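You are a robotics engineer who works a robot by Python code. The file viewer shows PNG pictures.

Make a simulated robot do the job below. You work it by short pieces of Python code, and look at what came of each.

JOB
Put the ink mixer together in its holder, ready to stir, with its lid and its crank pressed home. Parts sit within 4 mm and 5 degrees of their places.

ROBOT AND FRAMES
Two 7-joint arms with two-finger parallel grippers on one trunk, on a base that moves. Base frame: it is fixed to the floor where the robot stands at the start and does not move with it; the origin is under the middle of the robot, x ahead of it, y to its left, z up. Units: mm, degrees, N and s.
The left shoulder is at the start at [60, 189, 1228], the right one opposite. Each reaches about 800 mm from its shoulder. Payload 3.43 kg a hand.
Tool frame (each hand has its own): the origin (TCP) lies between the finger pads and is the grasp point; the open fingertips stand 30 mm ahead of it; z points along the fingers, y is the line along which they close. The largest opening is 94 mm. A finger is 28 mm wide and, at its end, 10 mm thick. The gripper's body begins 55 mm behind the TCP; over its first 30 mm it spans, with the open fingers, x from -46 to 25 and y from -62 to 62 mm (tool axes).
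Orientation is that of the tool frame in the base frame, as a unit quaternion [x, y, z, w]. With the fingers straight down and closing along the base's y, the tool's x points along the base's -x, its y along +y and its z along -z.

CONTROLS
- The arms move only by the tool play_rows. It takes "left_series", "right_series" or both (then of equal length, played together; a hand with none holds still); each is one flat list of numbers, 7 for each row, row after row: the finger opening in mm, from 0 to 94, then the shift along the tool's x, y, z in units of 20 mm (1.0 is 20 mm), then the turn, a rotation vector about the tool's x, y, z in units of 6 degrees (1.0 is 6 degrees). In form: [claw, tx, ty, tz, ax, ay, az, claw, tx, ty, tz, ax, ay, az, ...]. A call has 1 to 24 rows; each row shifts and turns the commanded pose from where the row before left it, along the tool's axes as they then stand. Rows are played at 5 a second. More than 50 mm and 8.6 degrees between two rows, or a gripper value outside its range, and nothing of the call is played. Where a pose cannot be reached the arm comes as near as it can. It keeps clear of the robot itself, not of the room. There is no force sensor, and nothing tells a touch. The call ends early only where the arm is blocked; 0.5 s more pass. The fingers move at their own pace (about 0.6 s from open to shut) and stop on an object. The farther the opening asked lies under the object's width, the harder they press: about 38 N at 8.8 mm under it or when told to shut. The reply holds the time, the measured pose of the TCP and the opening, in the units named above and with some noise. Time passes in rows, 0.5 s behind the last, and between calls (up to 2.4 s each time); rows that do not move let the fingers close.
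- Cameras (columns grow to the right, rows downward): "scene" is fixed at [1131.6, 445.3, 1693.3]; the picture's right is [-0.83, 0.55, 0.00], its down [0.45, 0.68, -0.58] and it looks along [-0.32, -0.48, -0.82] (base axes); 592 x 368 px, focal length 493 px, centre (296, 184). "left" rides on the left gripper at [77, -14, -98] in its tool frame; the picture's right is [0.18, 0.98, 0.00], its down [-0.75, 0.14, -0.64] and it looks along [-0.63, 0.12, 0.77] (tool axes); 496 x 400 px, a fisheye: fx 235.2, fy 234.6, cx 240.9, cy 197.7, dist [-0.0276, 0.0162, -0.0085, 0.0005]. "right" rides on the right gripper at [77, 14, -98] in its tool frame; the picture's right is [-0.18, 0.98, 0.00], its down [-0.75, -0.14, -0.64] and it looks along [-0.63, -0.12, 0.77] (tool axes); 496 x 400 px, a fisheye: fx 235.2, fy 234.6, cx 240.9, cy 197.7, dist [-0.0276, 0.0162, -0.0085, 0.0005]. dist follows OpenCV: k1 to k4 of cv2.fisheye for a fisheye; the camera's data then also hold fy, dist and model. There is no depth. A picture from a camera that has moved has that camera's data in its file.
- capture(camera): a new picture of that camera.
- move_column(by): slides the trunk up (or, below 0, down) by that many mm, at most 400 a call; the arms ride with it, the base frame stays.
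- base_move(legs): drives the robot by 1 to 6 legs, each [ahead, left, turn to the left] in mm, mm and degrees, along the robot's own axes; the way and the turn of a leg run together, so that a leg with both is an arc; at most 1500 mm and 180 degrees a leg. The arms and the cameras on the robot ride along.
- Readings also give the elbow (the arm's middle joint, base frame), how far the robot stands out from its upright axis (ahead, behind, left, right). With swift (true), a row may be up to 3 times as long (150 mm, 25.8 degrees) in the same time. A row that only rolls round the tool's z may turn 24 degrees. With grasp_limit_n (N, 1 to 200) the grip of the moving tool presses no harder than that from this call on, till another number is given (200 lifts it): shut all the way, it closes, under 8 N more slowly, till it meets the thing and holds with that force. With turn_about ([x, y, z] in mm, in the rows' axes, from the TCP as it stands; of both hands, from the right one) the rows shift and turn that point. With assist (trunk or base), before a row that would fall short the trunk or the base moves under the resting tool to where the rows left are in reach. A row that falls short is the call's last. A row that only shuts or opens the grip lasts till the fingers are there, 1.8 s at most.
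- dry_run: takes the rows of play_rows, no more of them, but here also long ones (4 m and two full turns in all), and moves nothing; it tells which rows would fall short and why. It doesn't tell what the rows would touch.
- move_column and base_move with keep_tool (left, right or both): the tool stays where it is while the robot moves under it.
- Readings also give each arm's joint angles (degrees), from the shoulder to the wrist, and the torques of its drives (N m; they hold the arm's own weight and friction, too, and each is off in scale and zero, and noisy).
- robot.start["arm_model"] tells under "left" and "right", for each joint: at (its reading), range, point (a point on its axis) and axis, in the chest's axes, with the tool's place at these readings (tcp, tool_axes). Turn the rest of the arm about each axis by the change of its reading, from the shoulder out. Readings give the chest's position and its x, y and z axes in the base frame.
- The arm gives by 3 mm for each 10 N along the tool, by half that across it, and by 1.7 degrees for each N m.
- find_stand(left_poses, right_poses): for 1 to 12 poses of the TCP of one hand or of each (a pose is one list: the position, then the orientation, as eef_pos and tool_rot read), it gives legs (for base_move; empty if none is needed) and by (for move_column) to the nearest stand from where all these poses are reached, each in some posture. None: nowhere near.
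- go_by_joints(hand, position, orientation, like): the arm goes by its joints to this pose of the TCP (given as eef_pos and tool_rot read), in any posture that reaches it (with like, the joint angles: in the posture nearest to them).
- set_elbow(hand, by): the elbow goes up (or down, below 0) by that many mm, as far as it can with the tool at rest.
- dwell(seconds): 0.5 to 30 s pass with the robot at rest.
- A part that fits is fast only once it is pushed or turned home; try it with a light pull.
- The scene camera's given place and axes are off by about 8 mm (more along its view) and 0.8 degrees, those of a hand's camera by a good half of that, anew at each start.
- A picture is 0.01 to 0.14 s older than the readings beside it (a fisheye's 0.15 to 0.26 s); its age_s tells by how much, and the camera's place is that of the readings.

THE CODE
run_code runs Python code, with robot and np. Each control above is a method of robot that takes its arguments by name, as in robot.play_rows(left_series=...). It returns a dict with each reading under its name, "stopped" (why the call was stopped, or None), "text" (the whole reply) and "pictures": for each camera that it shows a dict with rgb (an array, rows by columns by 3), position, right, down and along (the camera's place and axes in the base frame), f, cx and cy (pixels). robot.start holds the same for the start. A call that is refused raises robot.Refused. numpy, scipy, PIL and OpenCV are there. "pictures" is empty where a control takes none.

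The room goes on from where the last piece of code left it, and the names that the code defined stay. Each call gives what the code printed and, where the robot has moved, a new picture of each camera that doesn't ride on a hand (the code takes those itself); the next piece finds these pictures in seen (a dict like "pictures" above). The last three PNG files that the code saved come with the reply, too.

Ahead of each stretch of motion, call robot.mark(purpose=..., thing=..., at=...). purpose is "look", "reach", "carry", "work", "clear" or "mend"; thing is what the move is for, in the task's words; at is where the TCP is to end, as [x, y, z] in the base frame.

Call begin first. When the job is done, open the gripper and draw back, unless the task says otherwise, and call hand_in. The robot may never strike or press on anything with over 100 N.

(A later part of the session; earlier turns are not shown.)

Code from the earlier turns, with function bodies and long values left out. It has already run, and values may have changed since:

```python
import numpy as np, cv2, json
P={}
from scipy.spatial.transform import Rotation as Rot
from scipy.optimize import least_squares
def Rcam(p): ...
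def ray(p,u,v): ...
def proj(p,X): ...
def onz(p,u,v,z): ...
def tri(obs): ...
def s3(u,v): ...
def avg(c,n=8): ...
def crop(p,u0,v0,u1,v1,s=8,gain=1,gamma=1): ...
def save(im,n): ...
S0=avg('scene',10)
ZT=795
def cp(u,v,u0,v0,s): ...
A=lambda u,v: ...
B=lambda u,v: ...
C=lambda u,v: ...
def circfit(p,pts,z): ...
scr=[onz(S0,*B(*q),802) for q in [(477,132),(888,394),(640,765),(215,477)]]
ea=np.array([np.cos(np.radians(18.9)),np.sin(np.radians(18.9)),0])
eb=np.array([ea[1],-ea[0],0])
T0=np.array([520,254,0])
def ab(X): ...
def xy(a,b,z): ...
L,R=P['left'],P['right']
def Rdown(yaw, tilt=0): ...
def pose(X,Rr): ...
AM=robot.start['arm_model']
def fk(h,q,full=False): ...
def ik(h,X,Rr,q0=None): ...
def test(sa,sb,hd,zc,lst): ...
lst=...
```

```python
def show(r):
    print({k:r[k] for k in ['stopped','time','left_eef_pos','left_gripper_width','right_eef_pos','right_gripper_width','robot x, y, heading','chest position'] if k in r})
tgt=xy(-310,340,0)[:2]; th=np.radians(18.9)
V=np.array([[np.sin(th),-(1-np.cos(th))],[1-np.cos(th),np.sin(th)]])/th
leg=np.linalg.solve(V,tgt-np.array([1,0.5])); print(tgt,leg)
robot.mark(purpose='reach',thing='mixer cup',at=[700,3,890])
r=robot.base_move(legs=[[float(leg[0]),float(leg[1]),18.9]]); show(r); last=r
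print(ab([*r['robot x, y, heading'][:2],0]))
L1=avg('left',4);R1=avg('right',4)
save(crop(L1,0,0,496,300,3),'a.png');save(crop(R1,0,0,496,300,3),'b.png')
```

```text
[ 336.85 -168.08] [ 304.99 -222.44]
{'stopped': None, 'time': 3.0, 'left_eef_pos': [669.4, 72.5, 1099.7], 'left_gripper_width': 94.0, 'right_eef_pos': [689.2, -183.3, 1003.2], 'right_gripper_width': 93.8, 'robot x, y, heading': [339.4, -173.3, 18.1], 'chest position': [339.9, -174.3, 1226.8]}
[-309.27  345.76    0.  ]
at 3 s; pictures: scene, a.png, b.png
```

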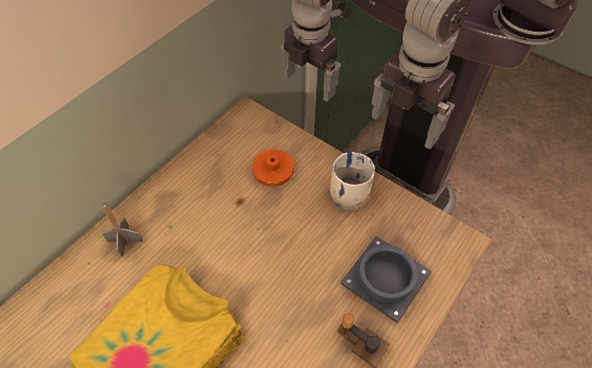

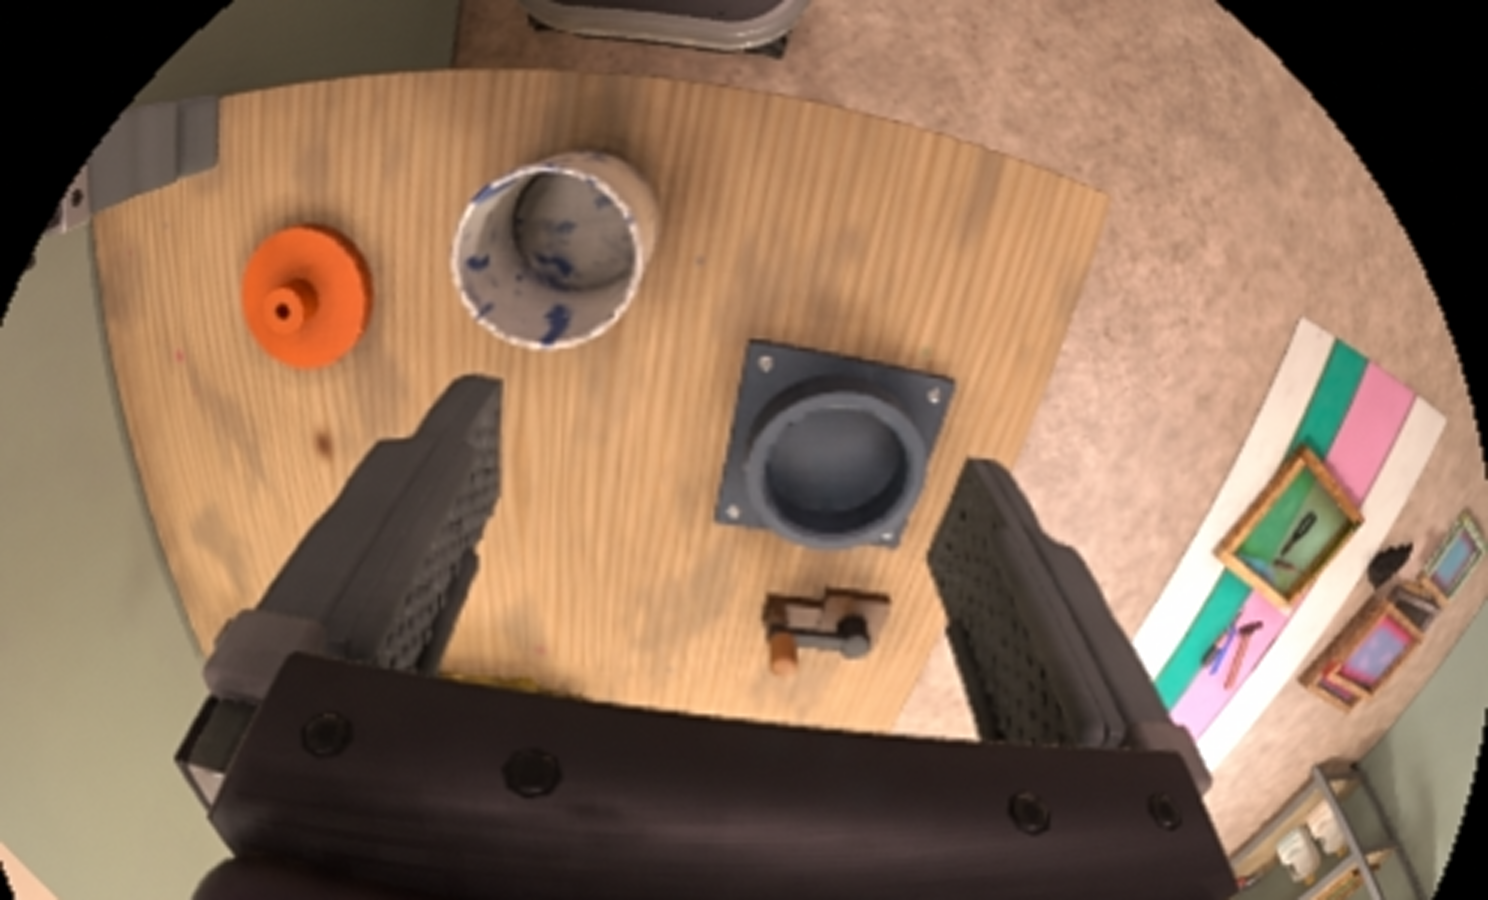

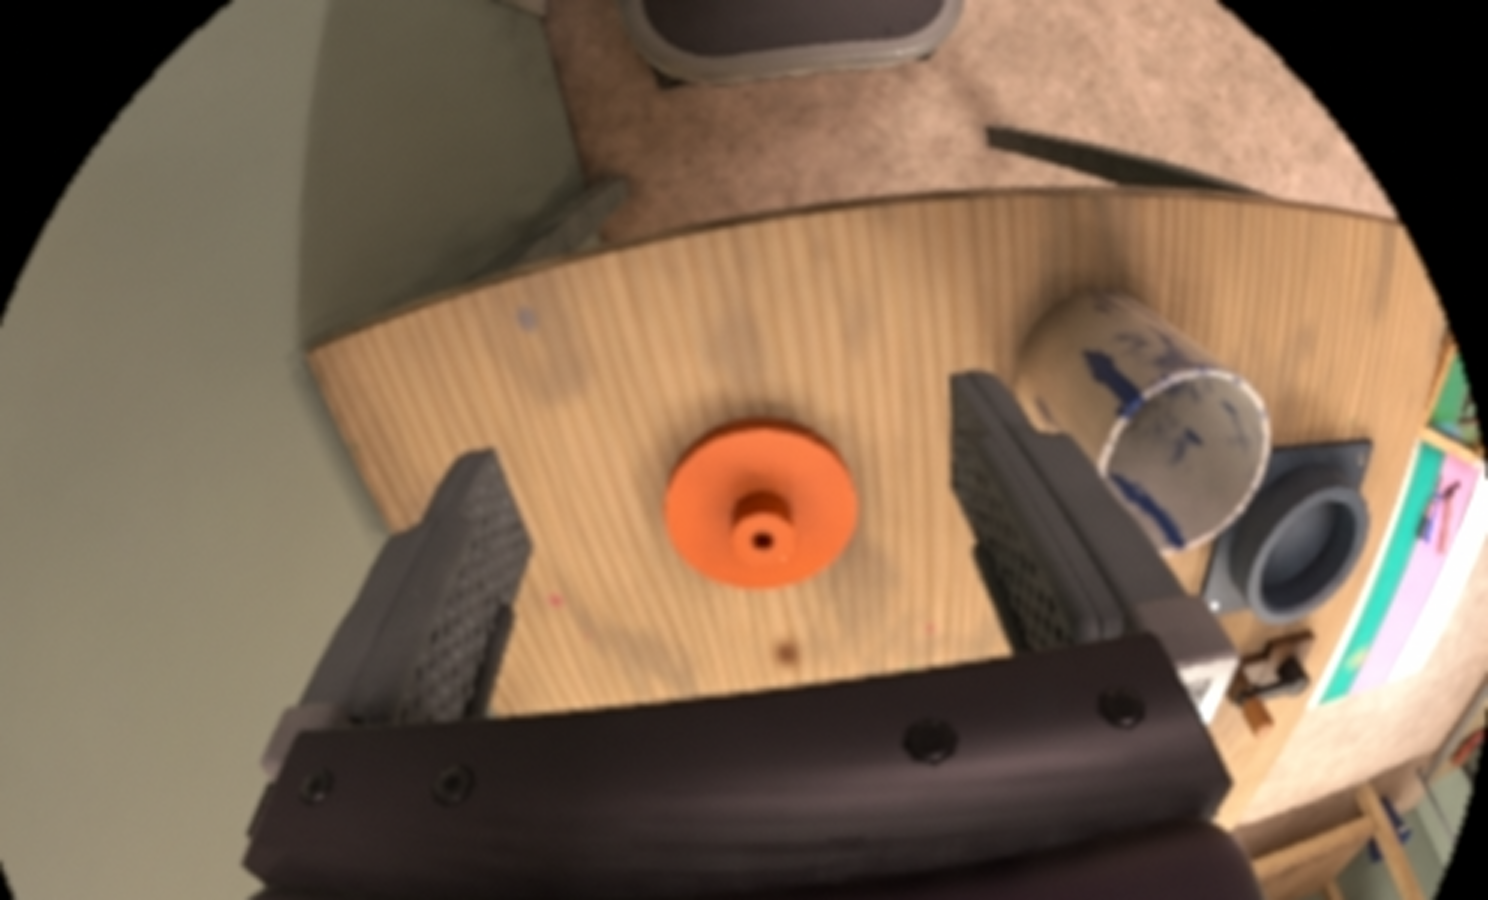

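```python
for i in range(4):
    r=robot.capture(camera='left'); p=r['pictures']['left']; print(p['position'],p['along'],p['rgb'][100,100],[k for k in r.keys()][:6], r.get('left_eef_pos'))
print(last['left_tool_rot'],last['right_tool_rot'],last['chest axes'],last['stands out'])
S1=avg('scene',6)
save(crop(L1,70,40,230,130,9),'a.png');save(crop(L1,225,105,330,235,10,gamma=.8),'b.png');save(crop(R1,210,85,470,250,6,gamma=.85),'c.png')
```

```text
[ 600.1   34.9 1197.9] [ 0.56  0.31 -0.77] [183  66  15] ['stopped', 'text', 'taken', 'pictures'] None
[ 600.1   34.9 1197.9] [ 0.56  0.31 -0.77] [185  68  16] ['stopped', 'text', 'taken', 'pictures'] None
[ 600.1   34.9 1197.9] [ 0.56  0.31 -0.77] [172  62  14] ['stopped', 'text', 'taken', 'pictures'] None
[ 600.1   34.9 1197.9] [ 0.56  0.31 -0.77] [187  68  16] ['stopped', 'text', 'taken', 'pictures'] None
[-0.16, 0.987, -0.001, -0.001] [-0.159, 0.987, -0.001, 0.0] [[0.9494, 0.3142, -0.0012], [-0.3142, 0.9494, -0.0001], [0.0012, 0.0005, 1.0]] [440.0, 259.0, 265.0, 269.0]
at 3 s; pictures: a.png, b.png, c.png
```

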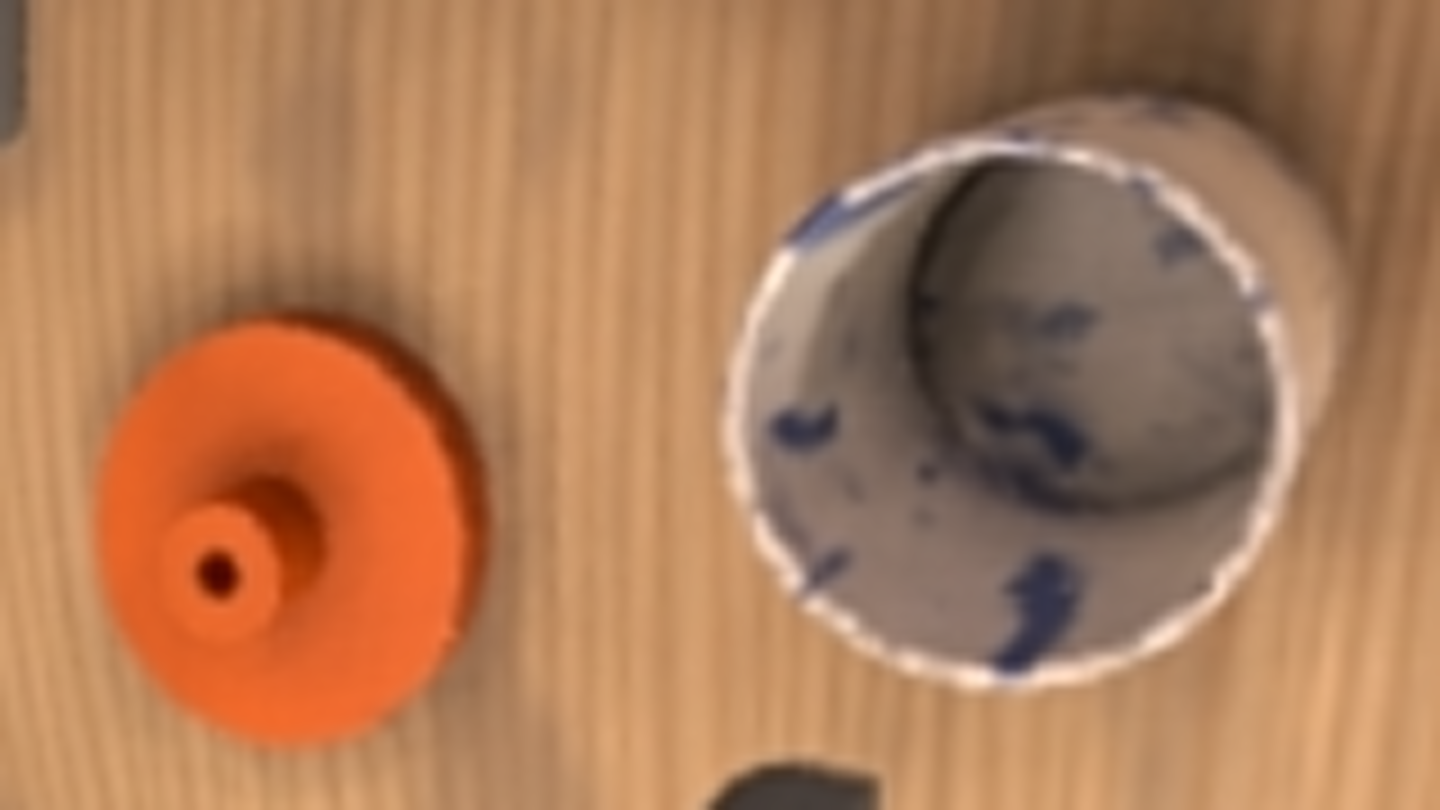

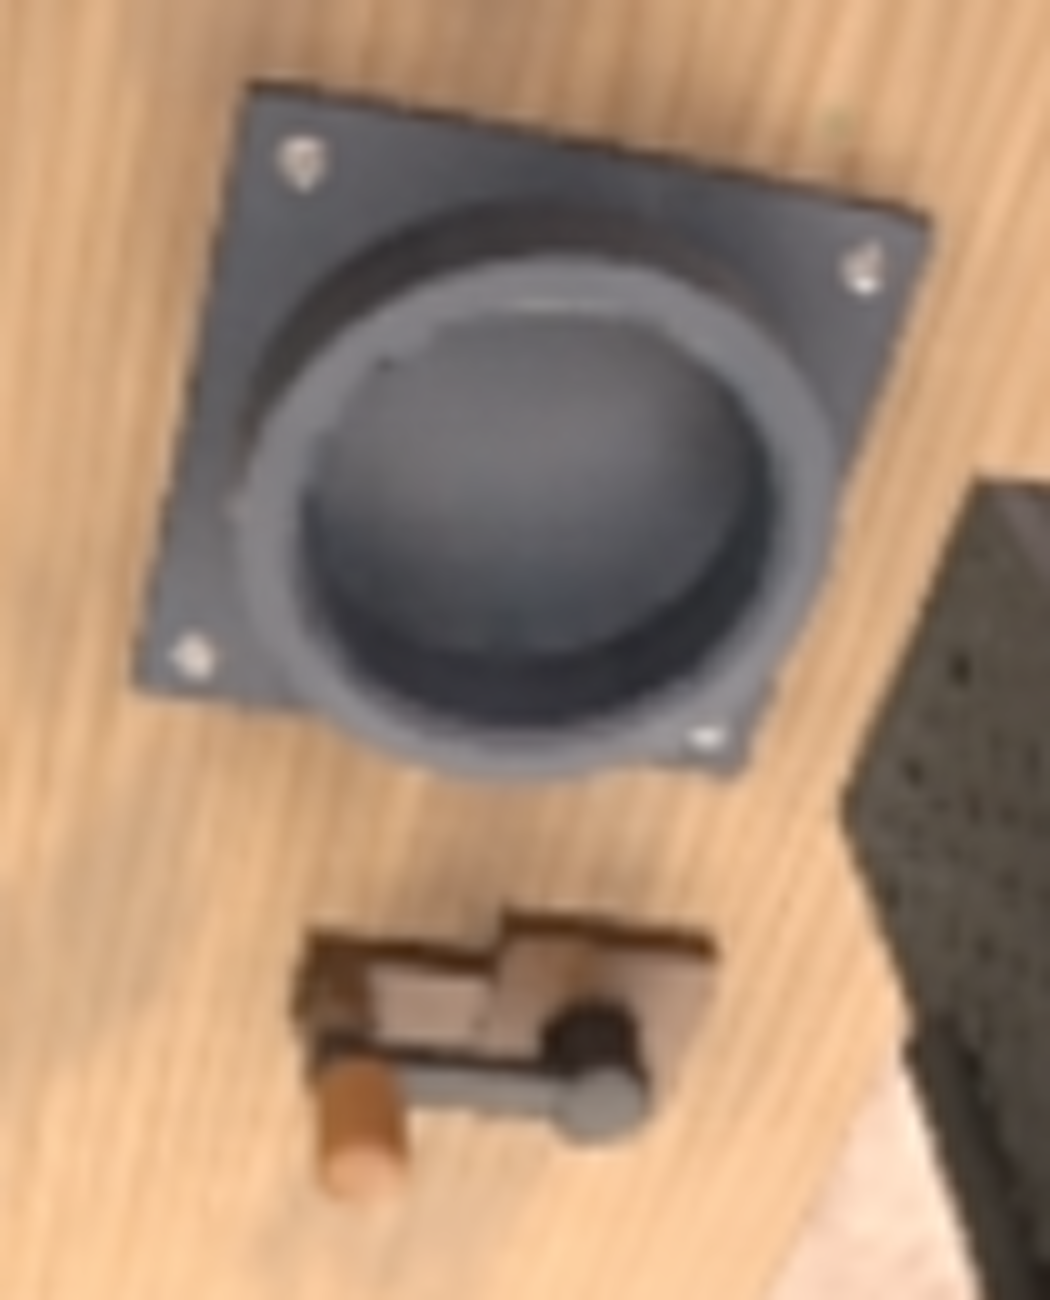

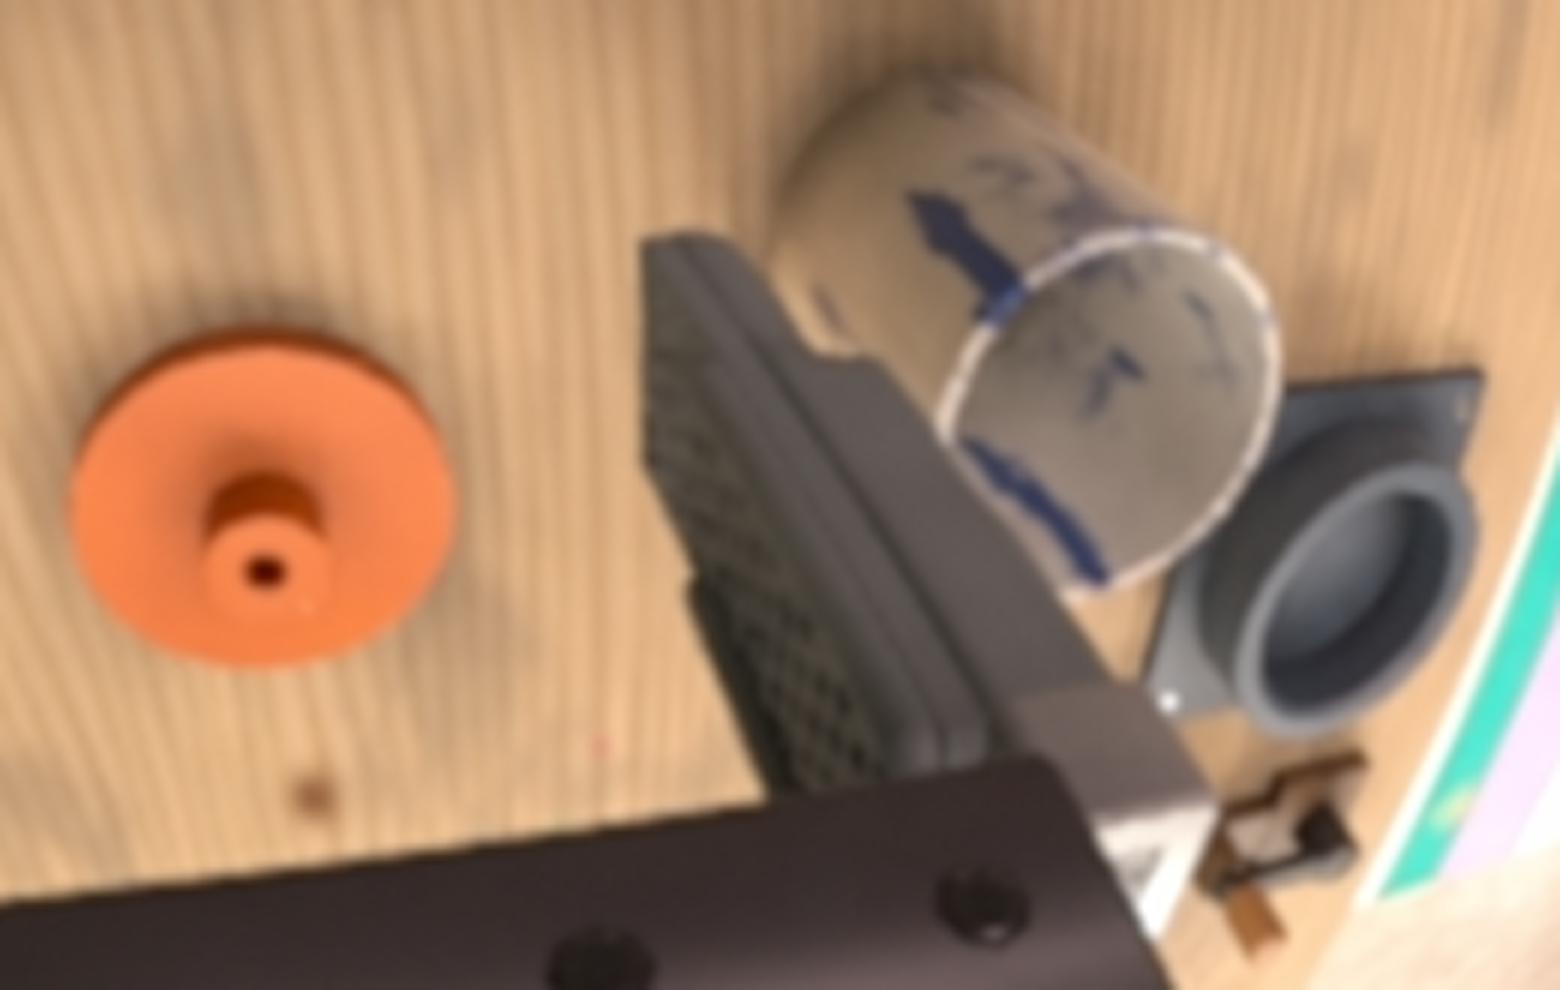

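```python
from scipy.ndimage import map_coordinates
def blob(p,u,v,rad=4,sig=1.3):
    im=np.asarray(p['rgb'],float); u0,v0=int(round(u)),int(round(v))
    ys,xs=np.mgrid[v0-rad:v0+rad+1,u0-rad:u0+rad+1]; D=im[ys,xs].reshape(-1,3); xs=xs.ravel();ys=ys.ravel()
    def f(t):
        g=np.exp(-((xs-t[0])**2+(ys-t[1])**2)/(2*t[2]**2)); M=np.c_[g,np.ones_like(g),xs-u0,ys-v0]
        return (M@np.linalg.lstsq(M,D,rcond=None)[0]-D).ravel()
    s=least_squares(f,[u,v,sig],bounds=([u-1.5,v-1.5,.5],[u+1.5,v+1.5,4])); return tuple(s.x[:2])
def samp(p,U,ch=None):
    im=np.asarray(p['rgb'],float)
    return np.stack([map_coordinates(im[...,c],[U[...,1],U[...,0]],order=3,mode='nearest') for c in range(3)],-1)
def circ(c,r,angs): return np.c_[c[0]+r*np.cos(np.radians(angs)),c[1]+r*np.sin(np.radians(angs)),np.full(len(angs),c[2])]
def edges(p,c,r,angs,w,mode='edge',win=2.0):
    # w: colour weights; edge: strongest rise outward of w.rgb ; ridge: peak
    U=proj(p,circ(c,r,angs)); T=proj(p,circ(c,r,np.array(angs)+.5))-U; N=np.c_[T[:,1],-T[:,0]]; N/=np.linalg.norm(N,axis=1)[:,None]
    O=proj(p,circ(c,r+.5,angs))-U; N*=np.sign((N*O).sum(1))[:,None]
    ts=np.arange(-win,win+.01,.05); G=U[:,None]+ts[None,:,None]*N[:,None]
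    if mode=='edge': I=(samp(p,G+.5*N[:,None])-samp(p,G-.5*N[:,None]))@np.array(w,float)
    else: I=samp(p,G)@np.array(w,float)
    k=I.argmax(1); ok=(k>0)&(k<len(ts)-1)
    return G[np.arange(len(k)),k][ok]
VIEWS={'S':('scene',S0),'L0':('left',P['left']),'R0':('right',P['right']),'L1':('left',L1),'R1':('right',R1)}
LA=lambda u,v:cp(u,v,70,40,9); LB=lambda u,v:cp(u,v,225,105,10); RC=lambda u,v:cp(u,v,210,85,6)
PT={}
def addpt(n,v,uv,s=0.4,b=False,rad=3):
    if b: uv=blob(VIEWS[v][1],*uv,rad=rad)
    PT.setdefault(n,{})[v]=(uv[0],uv[1],s)
for n,v,uv,rad in [('knot','S',s3(719,605),5),('knot','L1',s3(323,443),5),('knot','R1',s3(787,653),5),('pink','S',s3(657,465),3),('pink','L1',s3(179,355),3),('pink','R1',s3(556,601),3),
  ('blue','S',s3(829,366),3),('blue','R1',s3(527,319),4),('gray','S',s3(1116,646),2),('gray','L1',s3(700,260),2),('pink2','S',s3(818,665),2),('pink2','R1',s3(930,630),2),('green','S',B(890,302),2),('green','L1',LB(836,122),2),
  ('hole','S',A(326,248),3),('hole','L1',LA(217,573),3),('hole','R1',RC(265,571),4),
  ('s1','S',B(477,132),3),('s2','S',B(888,394),3),('s3','S',B(640,765),3),('s4','S',B(215,477),3),('s1','L1',LB(302,162),3),('s2','L1',LB(862,270),3),('s4','L1',LB(193,655),3),('s4','R1',RC(1168,700),3),('s1','L0',s3(646,667),3),('s2','L0',s3(779,652),3)]:
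    addpt(n,v,uv,0.3,True,rad)
for n,v,uv in [('tc1','S',s3(1475,718)),('tc1','L0',s3(870,458)),('tc1','R0',s3(1306,526)),('tc1','L1',s3(1108,195)),('tc2','S',s3(735,290)),('tc2','L0',s3(138,587)),('tc2','R1',s3(308,355)),
  ('c1','S',B(463,72)),('c1','L1',LB(248,95)),('c2','S',B(960,393)),('c2','L1',LB(934,226)),('c2','R1',RC(1484,378)),('c4','S',B(145,490)),('c4','L1',LB(131,692)),
  ('hub','S',B(435,1030)),('hub','L1',LB(600,1105)),('knob','S',B(212,812)),('knob','L1',LB(363,1172))]:
    addpt(n,v,uv,0.7)
CI={}  # circles: name -> {view:(pts,sigma)}
CI['rim']={'S':([A(*q) for q in [(936,320),(1120,176),(1345,350),(1170,500),(1005,458),(1285,245),(995,217),(1305,445)]],.5),
 'L1':([LA(*q) for q in [(735,430),(1000,147),(1290,420),(1000,680),(780,265),(1220,240),(1215,590),(790,572)]],.5),
 'R1':([RC(*q) for q in [(945,420),(1150,235),(1275,360),(1130,580),(1060,255),(1225,505),(1250,280)]],.5)}
CI['lid']={'S':([A(*q) for q in [(122,310),(330,142),(540,310),(180,190),(480,195)]],.5),
 'L1':([LA(*q) for q in [(97,520),(290,745),(150,690),(160,378),(466,540),(390,385)]],.5),
 'R1':([RC(*q) for q in [(70,510),(260,668),(456,510),(260,345),(130,625),(400,618)]],.5)}
CI['hout']={'S':([B(*q) for q in [(313,360),(550,152),(836,420),(600,632)]],.5),'L1':([LB(*q) for q in [(240,530),(560,253),(838,490),(510,785)]],.5),'R1':([RC(*q) for q in [(1232,660),(1420,460),(1478,530),(1295,738)]],.6)}
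CI['hin']={'S':([B(*q) for q in [(358,370),(550,205),(780,410),(600,587)]],.5),'L1':([LB(*q) for q in [(300,530),(560,312),(778,500),(520,728)]],.5),'R1':([RC(*q) for q in [(1260,660),(1410,490),(1452,535),(1300,708)]],.6)}
CINIT={'rim':[700,3,890,42],'lid':[802,-150,808,47],'hout':[758,200,827,55],'hin':[758,200,827,45]}
TABLEPTS=['knot','pink','blue','gray','pink2','green','tc1','tc2']
def corr(p,d,e=None):
    Rr=Rcam(p); q=dict(p); pos=np.array(p['position'])+Rr@d[:3]; R2=Rr@Rot.from_rotvec(np.radians(d[3:])).as_matrix()
    if e is not None: pos=pos+e[:3]; R2=Rot.from_rotvec(np.radians(e[3:])).as_matrix()@R2
    q['position']=pos; q['right'],q['down'],q['along']=R2.T; return q
EXTRA=[]
def cdist(p,U,c):
    # signed pixel distance of points U to projected circle
    U=np.asarray(U); X=np.array([onz(p,u,v,c[2]) for u,v in U]); an=np.degrees(np.arctan2(X[:,1]-c[1],X[:,0]-c[0]))
    Q=proj(p,circ(c,c[3],an)); T=proj(p,circ(c,c[3],an+.2))-Q; T/=np.linalg.norm(T,axis=1)[:,None]
    return (U-Q)[:,0]*T[:,1]-(U-Q)[:,1]*T[:,0]
SOL={}
def BA(verbose=True):
    names=[('cam',c,6) for c in ['scene','left','right']]+[('view',v,6) for v in VIEWS if VIEWS[v][0]!='scene']+[('pt',n,3) for n in PT]+[('ci',n,4) for n in CI]+[('zt','',1)]
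    x0=[]
    for k,n,d in names:
        if (k,n) in SOL: x0+=list(SOL[k,n])
        elif k=='pt': x0+=list(tri([(VIEWS[v][1],o[0],o[1]) for v,o in PT[n].items()])[0])
        elif k=='ci': x0+=CINIT[n]
        elif k=='zt': x0+=[795]
        else: x0+=[0]*6
    def un(x):
        D={};i=0
        for k,n,d in names: D[k,n]=x[i:i+d]; i+=d
        return D
    def f(x,lab=False):
        D=un(x); res=[];lb=[]
        def add(l,r): r=np.atleast_1d(r); res.append(r); lb.append((l,r))
        add('scene',D['cam','scene']/[5,5,9,.5,.5,.5])
        for c in['left','right']: add(c,D['cam',c]/[3,3,3,.35,.35,.35])
        Cc={}
        for v,(c,p) in VIEWS.items():
            e=D.get(('view',v)); Cc[v]=corr(p,D['cam',c],e)
            if e is not None: add(v,e/[.6,.6,.6,.08,.08,.08])
        for n in PT:
            for v,o in PT[n].items(): add(n+'/'+v,(proj(Cc[v],D['pt',n])[0]-o[:2])/o[2])
            if n in TABLEPTS: add(n+'z',(D['pt',n][2]-D['zt',''][0])/.3)
        for n in CI:
            for v,(U,s) in CI[n].items(): add(n+'/'+v,cdist(Cc[v],U,D['ci',n])/s)
        for i,g in enumerate(EXTRA): add('x%d'%i,g(D,Cc))
        return (lb,Cc) if lab else np.concatenate(res)
    s=least_squares(f,np.array(x0,float),loss='soft_l1',f_scale=2,max_nfev=30); D=un(s.x); SOL.update(D)
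    sd=un(np.sqrt(np.diag(np.linalg.inv(s.jac.T@s.jac))))
    lb,Cc=f(s.x,True); CAM.update(Cc)
    if verbose:
        for k in D:
            if k[0]!='view': print(k,D[k],sd[k])
        print('cost',s.cost,len(s.fun),[(l,round(float(np.abs(r).max()),1)) for l,r in lb if np.abs(r).max()>2])
CAM={}
EXTRA.append(lambda D,Cc:np.r_[(D['ci','hin'][:2]-D['ci','hout'][:2])/.2,(D['ci','hout'][:2]-np.mean([D['pt','s2'],D['pt','s4']],0)[:2])/.3,(D['ci','lid'][:2]-D['pt','hole'][:2])/.2])
PT.pop('s3')
import time;t=time.time();BA();print(time.time()-t)
```

```text
('cam', 'scene') [ 1.15 -6.86  1.49 -0.01  0.12 -0.33] [3.56 4.1  4.03 0.2  0.2  0.18]
('cam', 'left') [ 0.3   0.71  2.22  0.18 -0.04  0.35] [2.06 2.17 2.22 0.22 0.17 0.17]
('cam', 'right') [-0.48 -0.17 -0.27 -0.41  0.01 -0.29] [2.46 2.3  2.22 0.24 0.19 0.18]
('pt', 'knot') [ 903.79 -115.98  798.38] [2.63 2.61 3.02]
('pt', 'pink') [ 881.11 -256.07  798.38] [2.8  3.09 3.01]
('pt', 'blue') [ 713.95 -271.07  798.36] [2.52 3.1  3.03]
('pt', 'gray') [683.93  68.45 798.3 ] [2.18 2.13 3.02]
('pt', 'pink2') [873.59 -33.27 797.99] [2.52 2.43 3.03]
('pt', 'green') [664.68 212.71 798.34] [2.18 2.12 3.02]
('pt', 'hole') [ 797.48 -151.    834.71] [2.43 2.57 2.87]
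('pt', 's1') [718.86 129.4  806.99] [2.16 2.1  3.1 ]
('pt', 's2') [685.   230.1  807.87] [2.16 2.08 3.11]
('pt', 's4') [819.37 164.72 807.48] [2.2  2.16 3.14]
('pt', 'tc1') [512.44 249.52 798.31] [2.37 2.24 3.01]
('pt', 'tc2') [ 735.46 -388.64  798.29] [2.91 3.88 3.02]
('pt', 'c1') [712.55 115.63 807.74] [2.34 2.27 3.74]
('pt', 'c2') [670.71 237.16 805.43] [2.3  2.32 3.38]
('pt', 'c4') [833.59 158.02 805.91] [2.45 2.36 3.68]
('pt', 'hub') [862.46 288.83 834.61] [2.46 2.45 3.66]
('pt', 'knob') [880.87 237.06 862.44] [2.45 2.4  3.46]
('ci', 'rim') [693.19  -0.78 893.97  41.65] [2.09 2.1  2.62 0.27]
('ci', 'lid') [ 797.47 -150.94  813.46   47.21] [2.43 2.57 3.   0.4 ]
('ci', 'hout') [752.21 197.5  833.63  55.23] [2.13 2.09 3.02 0.41]
('ci', 'hin') [752.25 197.53 831.63  43.92] [2.13 2.09 3.04 0.39]
('zt', '') [798.3] [3.01]
cost 31.78923867597065 208 [('pink2/R1', 4.3), ('lid/L1', 2.0)]
46.62652111053467
at 3 s; pictures: none, as the robot has not moved
```

```python
def toolcam(p,pos,quat):
    Rt=Rot.from_quat(quat); q=dict(p); q['position']=Rt.inv().apply(np.array(p['position'])-pos)
    for k in ['right','down','along']: q[k]=Rt.inv().apply(p[k])
    return q
TL=toolcam(L1,last['left_eef_pos'],last['left_tool_rot']); TR=toolcam(R1,last['right_eef_pos'],last['right_tool_rot'])
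for q in (TL,TR,toolcam(P['left'],robot.start['left_eef_pos'],robot.start['left_tool_rot']),toolcam(P['right'],robot.start['right_eef_pos'],robot.start['right_tool_rot'])): print(q['position'],q['right']*100,q['down']*100,q['along']*100)
def draw(im,p,X,u0,v0,s,col=(0,255,0),closed=False,dots=False):
    U=(proj(p,X)-[u0,v0]+.5)*s-.5
    if dots:
        for u in U: cv2.circle(im,(int(round(u[0])),int(round(u[1]))),2,col,-1)
    else: cv2.polylines(im,[np.round(U*16).astype(np.int32)],closed,col,1,cv2.LINE_AA,4)
def seg(*pts): return np.vstack([np.linspace(a,b,12) for a,b in zip(pts[:-1],pts[1:])])
for q,n in ((TL,'a.png'),(TR,'b.png')):
    im=crop(q,100,105,400,260,6,gamma=.6)
    for y in (-47,47): draw(im,q,seg([14,y,-50],[14,y,30],[-14,y,30],[-14,y,-50]),100,105,6); draw(im,q,seg([14,y,0],[-14,y,0]),100,105,6)
    save(im,n)
```

```text
[ 77.85 -13.94 -98.  ] [18.17 98.33 -0.26] [-75.31  13.74 -64.33] [-63.22  11.89  76.57]
[ 78.4   15.09 -96.81] [-18.54  98.27  -0.1 ] [-75.51 -14.31 -63.99] [-62.88 -11.79  76.85]
[ 78.   -13.8  -97.96] [18.41 98.29 -0.07] [-75.56  14.11 -63.97] [-62.88  11.83  76.87]
[ 77.9   13.8  -98.94] [-18.31  98.31  -0.01] [-75.37 -14.05 -64.2 ] [-63.11 -11.75  76.67]
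at 3 s; pictures: a.png, b.png
```

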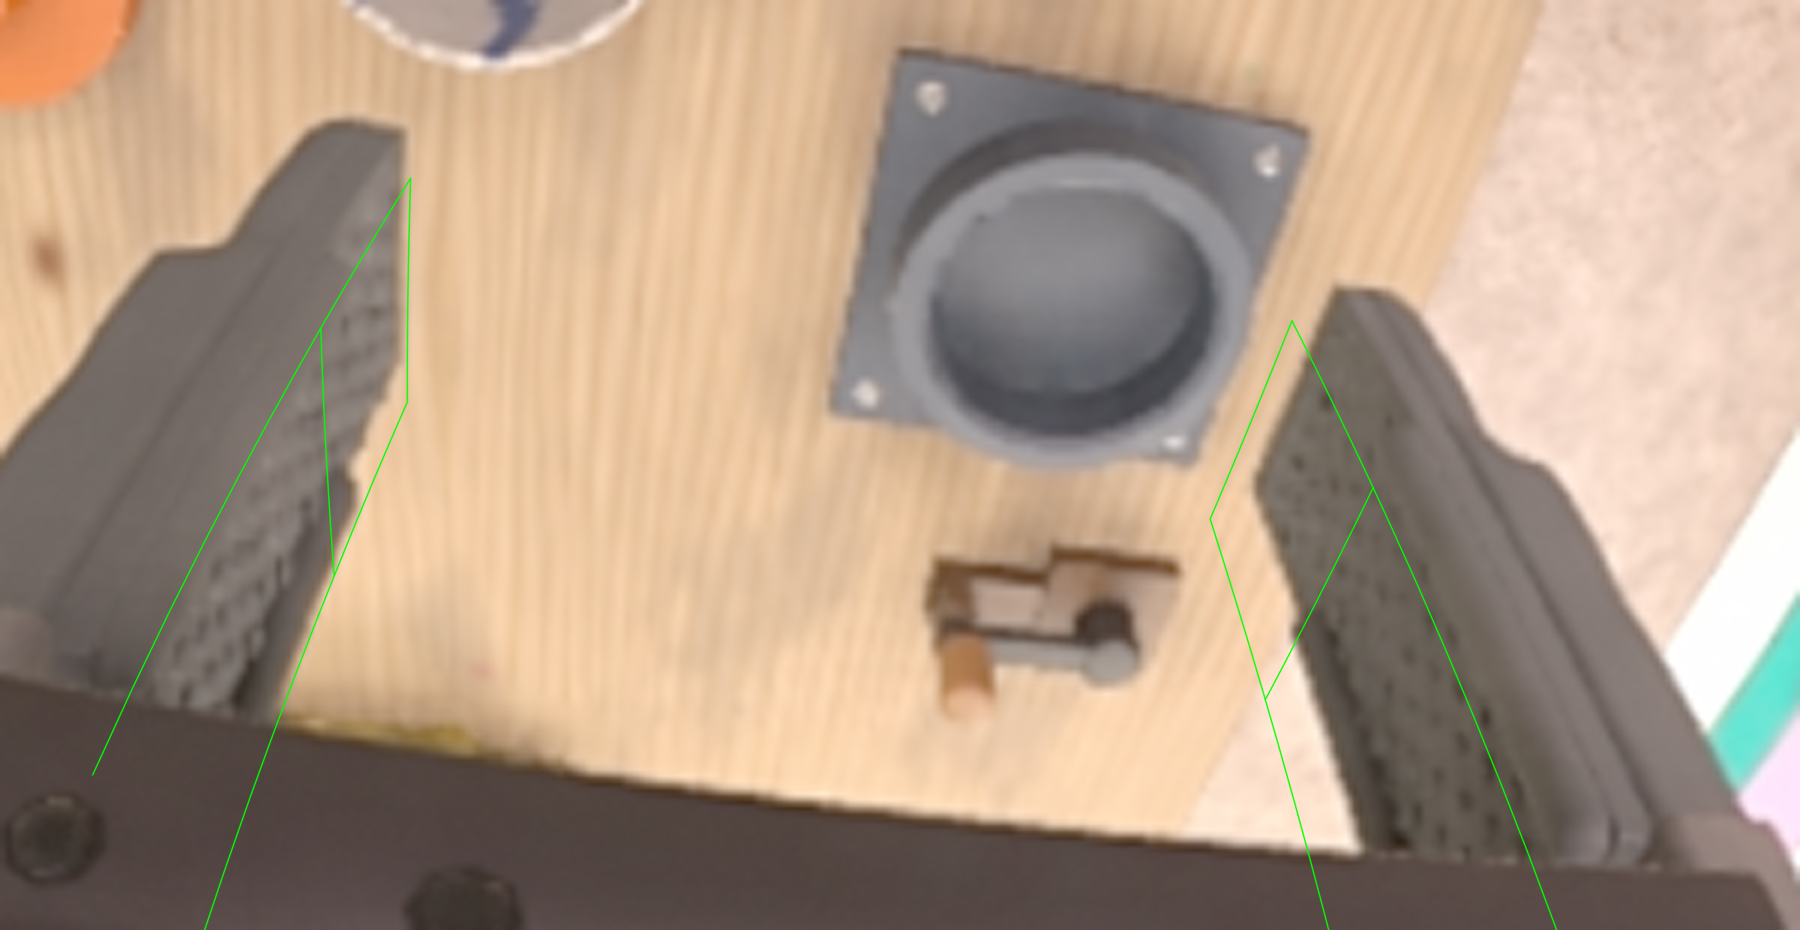

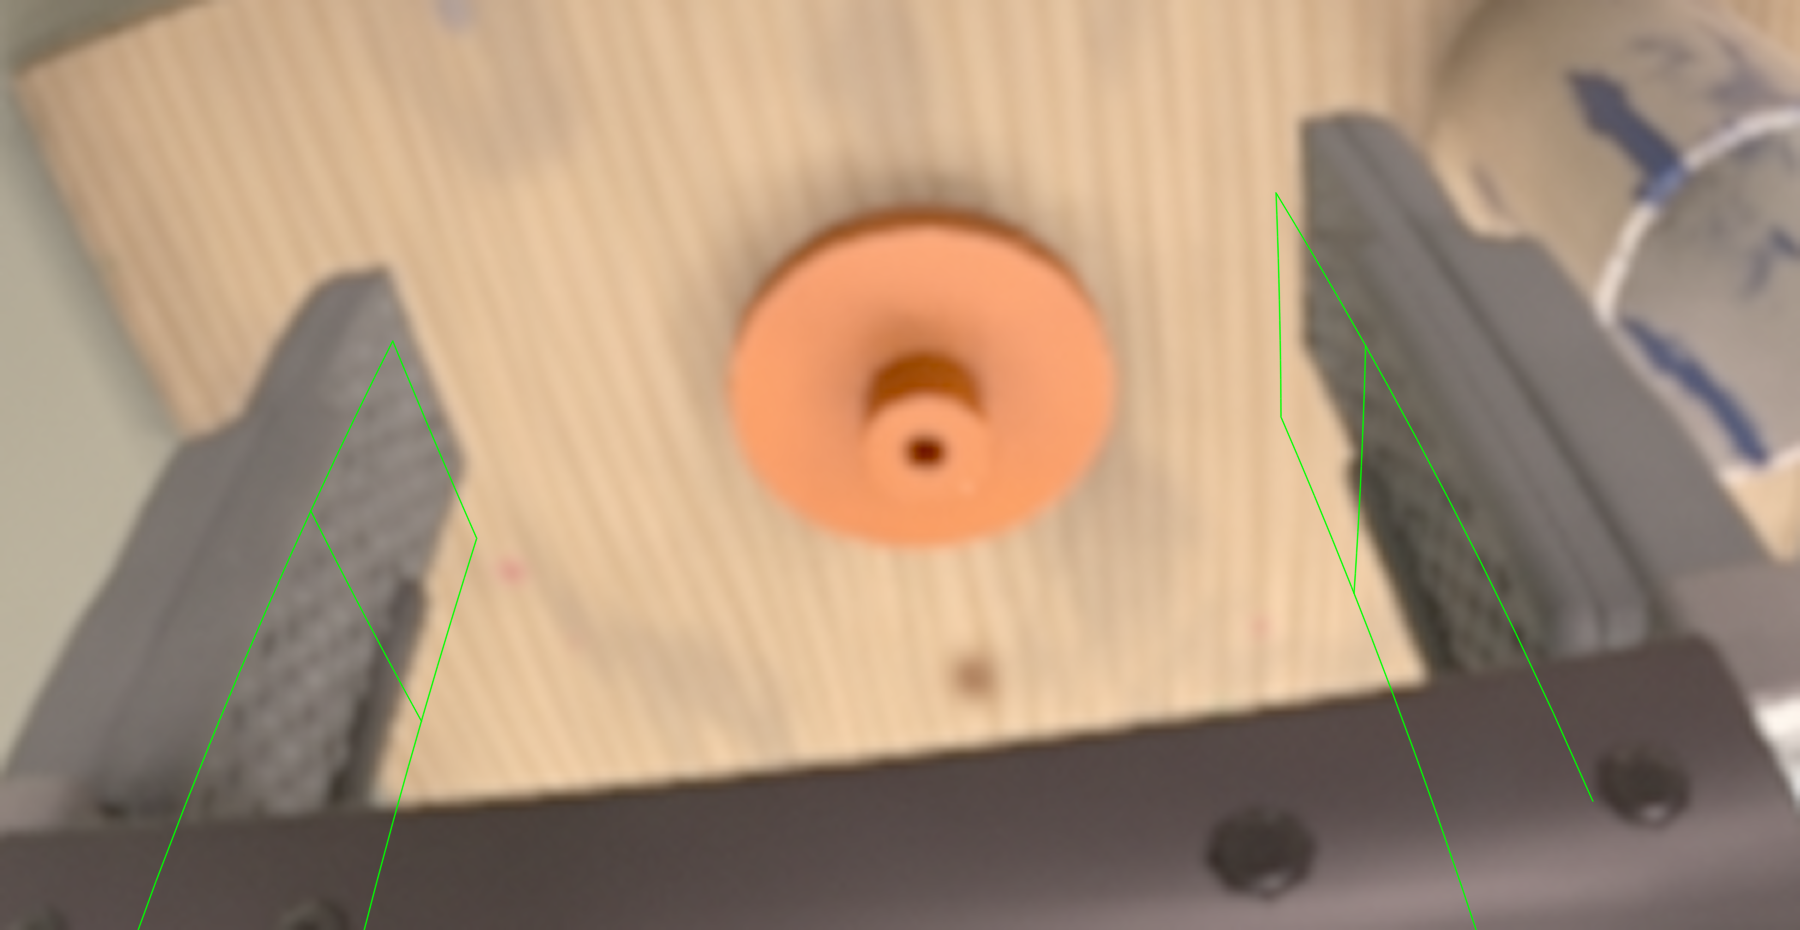

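```python
def nomcam(h):
    s=-1 if h=='left' else 1
    q=dict(TL if h=='left' else TR); q['position']=np.array([77.5,14*s,-98.])
    q['right']=np.array([-s*.1836,.983,0]); q['down']=np.array([-.7545,-s*.1409,-.641]); q['along']=np.array([-.630,-s*.1178,.7676]); return q
F=lambda u,v:cp(u,v,100,105,6)
for h,pr in (('left',[((405,128),(1337,287)),((400,355),(1256,488))]),('right',[((388,266),(1302,120)),((466,462),(1304,342))])):
    q=corr(nomcam(h),SOL['cam',h]); print(h,q['position'])
    for a,b in pr:
        o,d1=ray(q,*F(*a)); o,d2=ray(q,*F(*b))
        s=np.linalg.lstsq(np.c_[-d1,d2],np.array([0,94,0]),rcond=None)[0]
        print(o+s[0]*d1,o+s[1]*d2)
```

```text
left [ 75.63 -13.34 -96.75]
[ 20.67 -45.9   26.08] [20.12 48.1  25.83]
[ -5.24 -45.92  25.77] [-5.89 48.08 25.34]
right [ 77.88  13.59 -98.1 ]
[ 20.99 -46.01  27.8 ] [20.78 47.99 27.71]
[ -5.13 -46.14  27.85] [-5.42 47.86 27.66]
at 3 s; pictures: none, as the robot has not moved
```

```python
def rect(p,O,eu,ev,nu,nv,s):
    uu,vv=np.meshgrid(np.arange(nu*s)/s,np.arange(nv*s)/s)
    X=np.array(O)+uu[...,None]*np.array(eu)+vv[...,None]*np.array(ev)
    U=proj(p,X.reshape(-1,3)).reshape(uu.shape+(2,)).astype(np.float32)
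    return cv2.remap(np.asarray(p['rgb'],np.float32),U[...,0],U[...,1],cv2.INTER_CUBIC)
def g8(im,gamma=1): return np.ascontiguousarray((255*(np.clip(im,0,255)/255)**gamma).astype(np.uint8))
ims=[]
for h in ('left','right'):
    q=corr(nomcam(h),SOL['cam',h])
    for y in (-46,48):
        im=g8(rect(q,[-25,y,-55],[1,0,0],[0,0,1],60,95,7),.55)
        cv2.line(im,(25*7,0),(25*7,700),(0,255,0),1); cv2.line(im,(0,55*7),(500,55*7),(0,255,0),1); cv2.line(im,(0,85*7),(500,85*7),(0,255,0),1); ims.append(im)
save(np.hstack(ims),'a.png')
save(crop(S1,270,0,480,160,7,gamma=.7),'b.png')
```

```text
at 3 s; pictures: a.png, b.png
```

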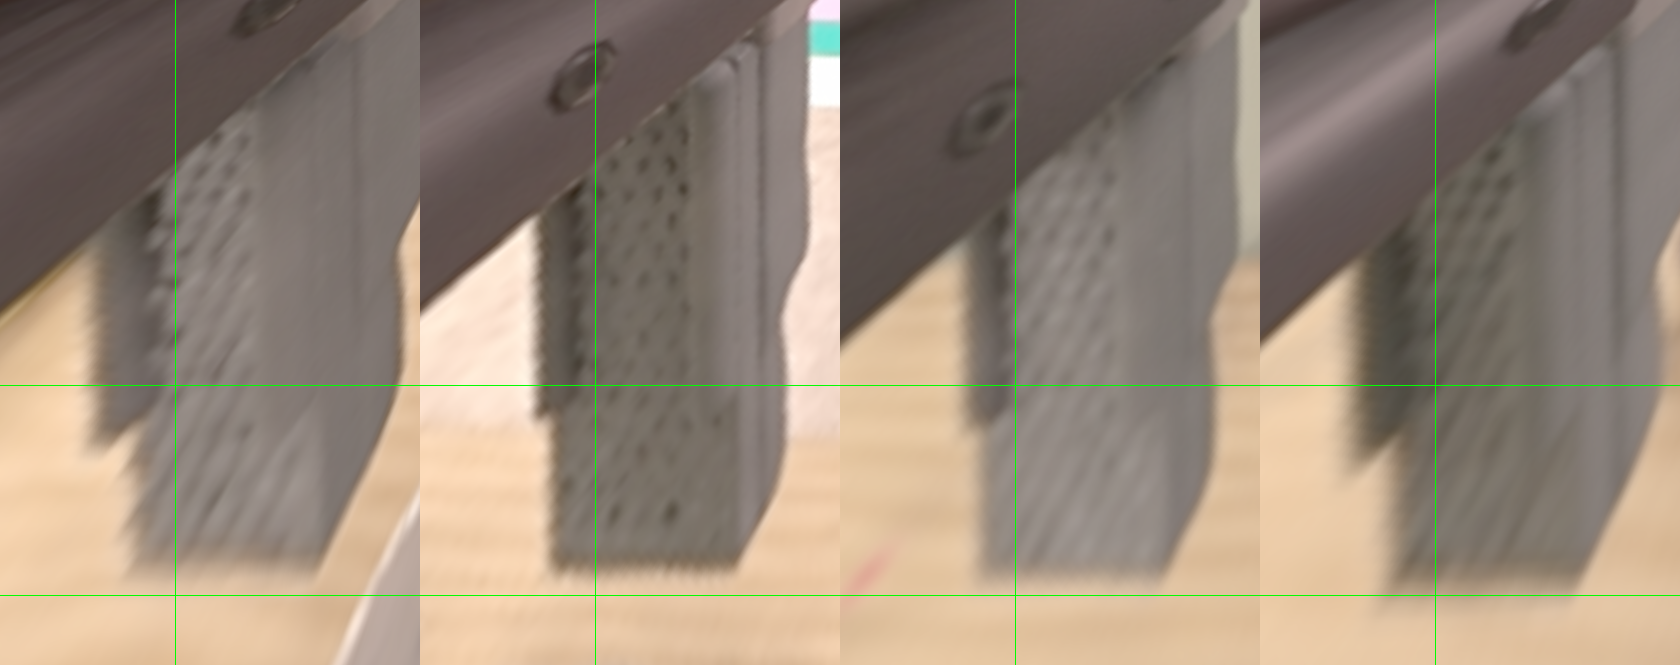

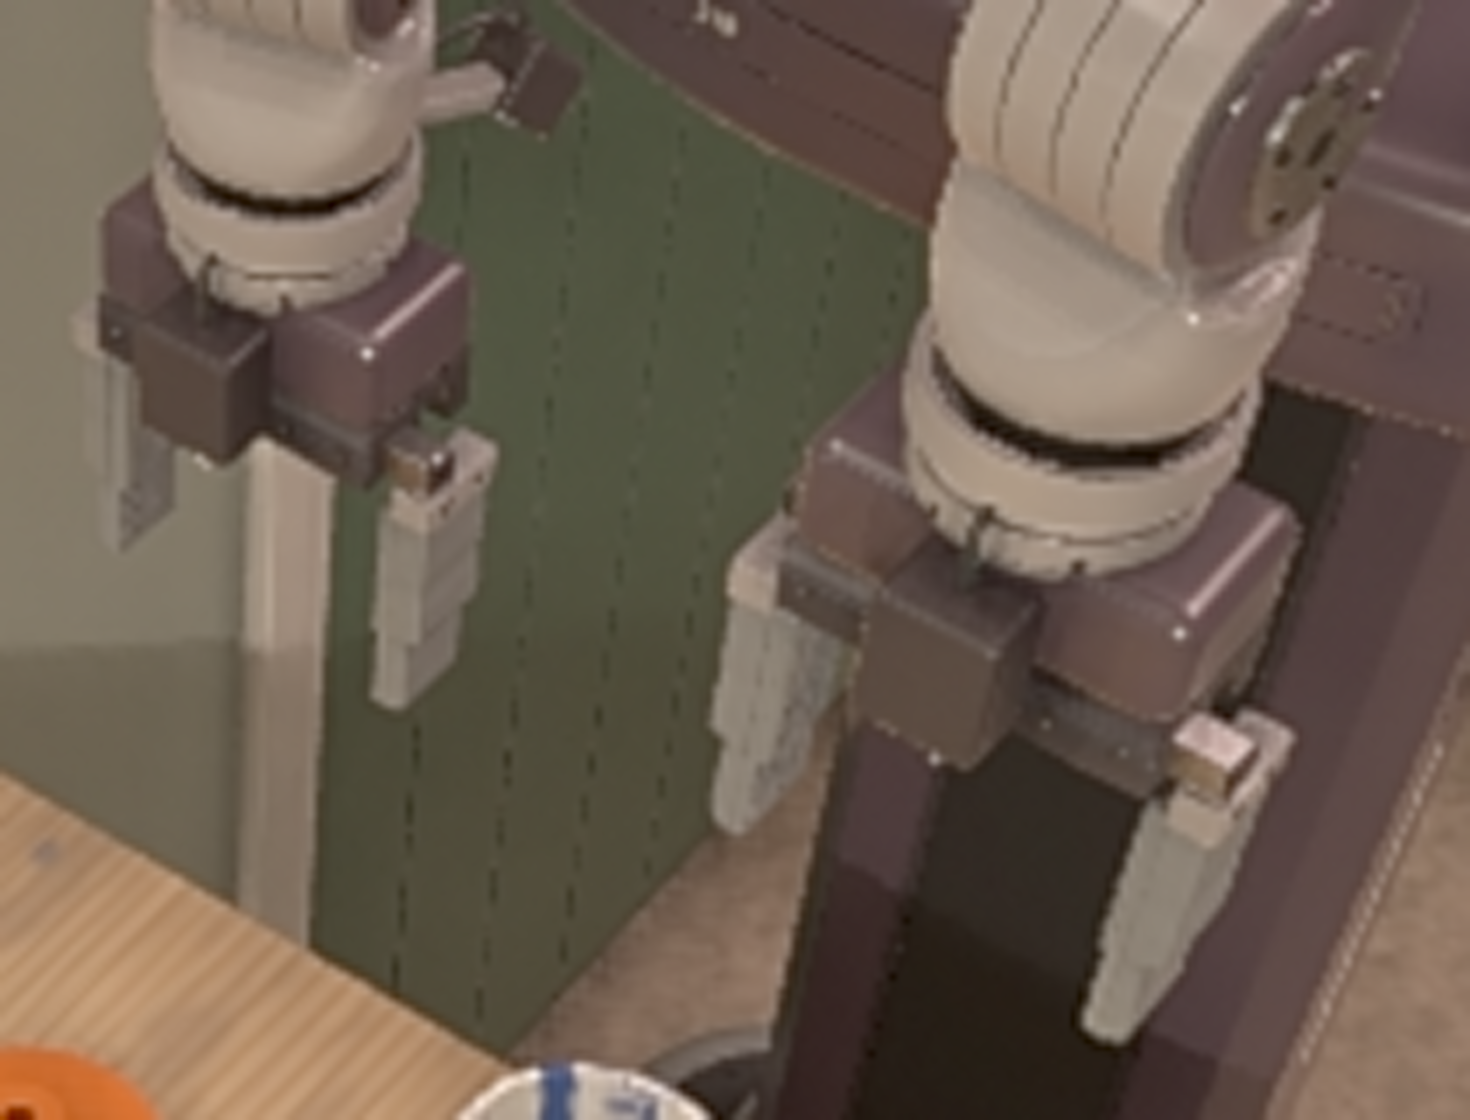

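```python
def toolpose(p,h):
    q=nomcam(h); Rt=Rcam(p)@Rcam(q).T; return np.array(p['position'])-Rt@q['position'],Rot.from_matrix(Rt)
Sc=corr(S1,SOL['cam','scene'])
im=crop(S1,275,40,460,155,9,gamma=.7)
for h,p in (('left',L1),('right',R1)):
    X,Rt=toolpose(p,h); print(X,Rt.as_quat())
    for (x1,x2,y,z),col in (((-14,14,47,30),(0,255,0)),((-5.5,21,47,27),(0,255,255))):
        draw(im,Sc,X+Rt.apply(seg([x1,-y,-30],[x1,-y,z],[x2,-y,z],[x2,-y,-30])),275,40,9,col)
        draw(im,Sc,X+Rt.apply(seg([x1,y,-30],[x1,y,z],[x1,y+9,z],[x2,y+9,z],[x2,y+10,0])),275,40,9,col)
save(im,'a.png')
```

```text
[ 669.26   72.67 1099.94] [-0.16  0.99  0.   -0.  ]
[ 687.87 -182.61 1001.89] [-0.16  0.99 -0.   -0.  ]
at 3 s; pictures: a.png
```

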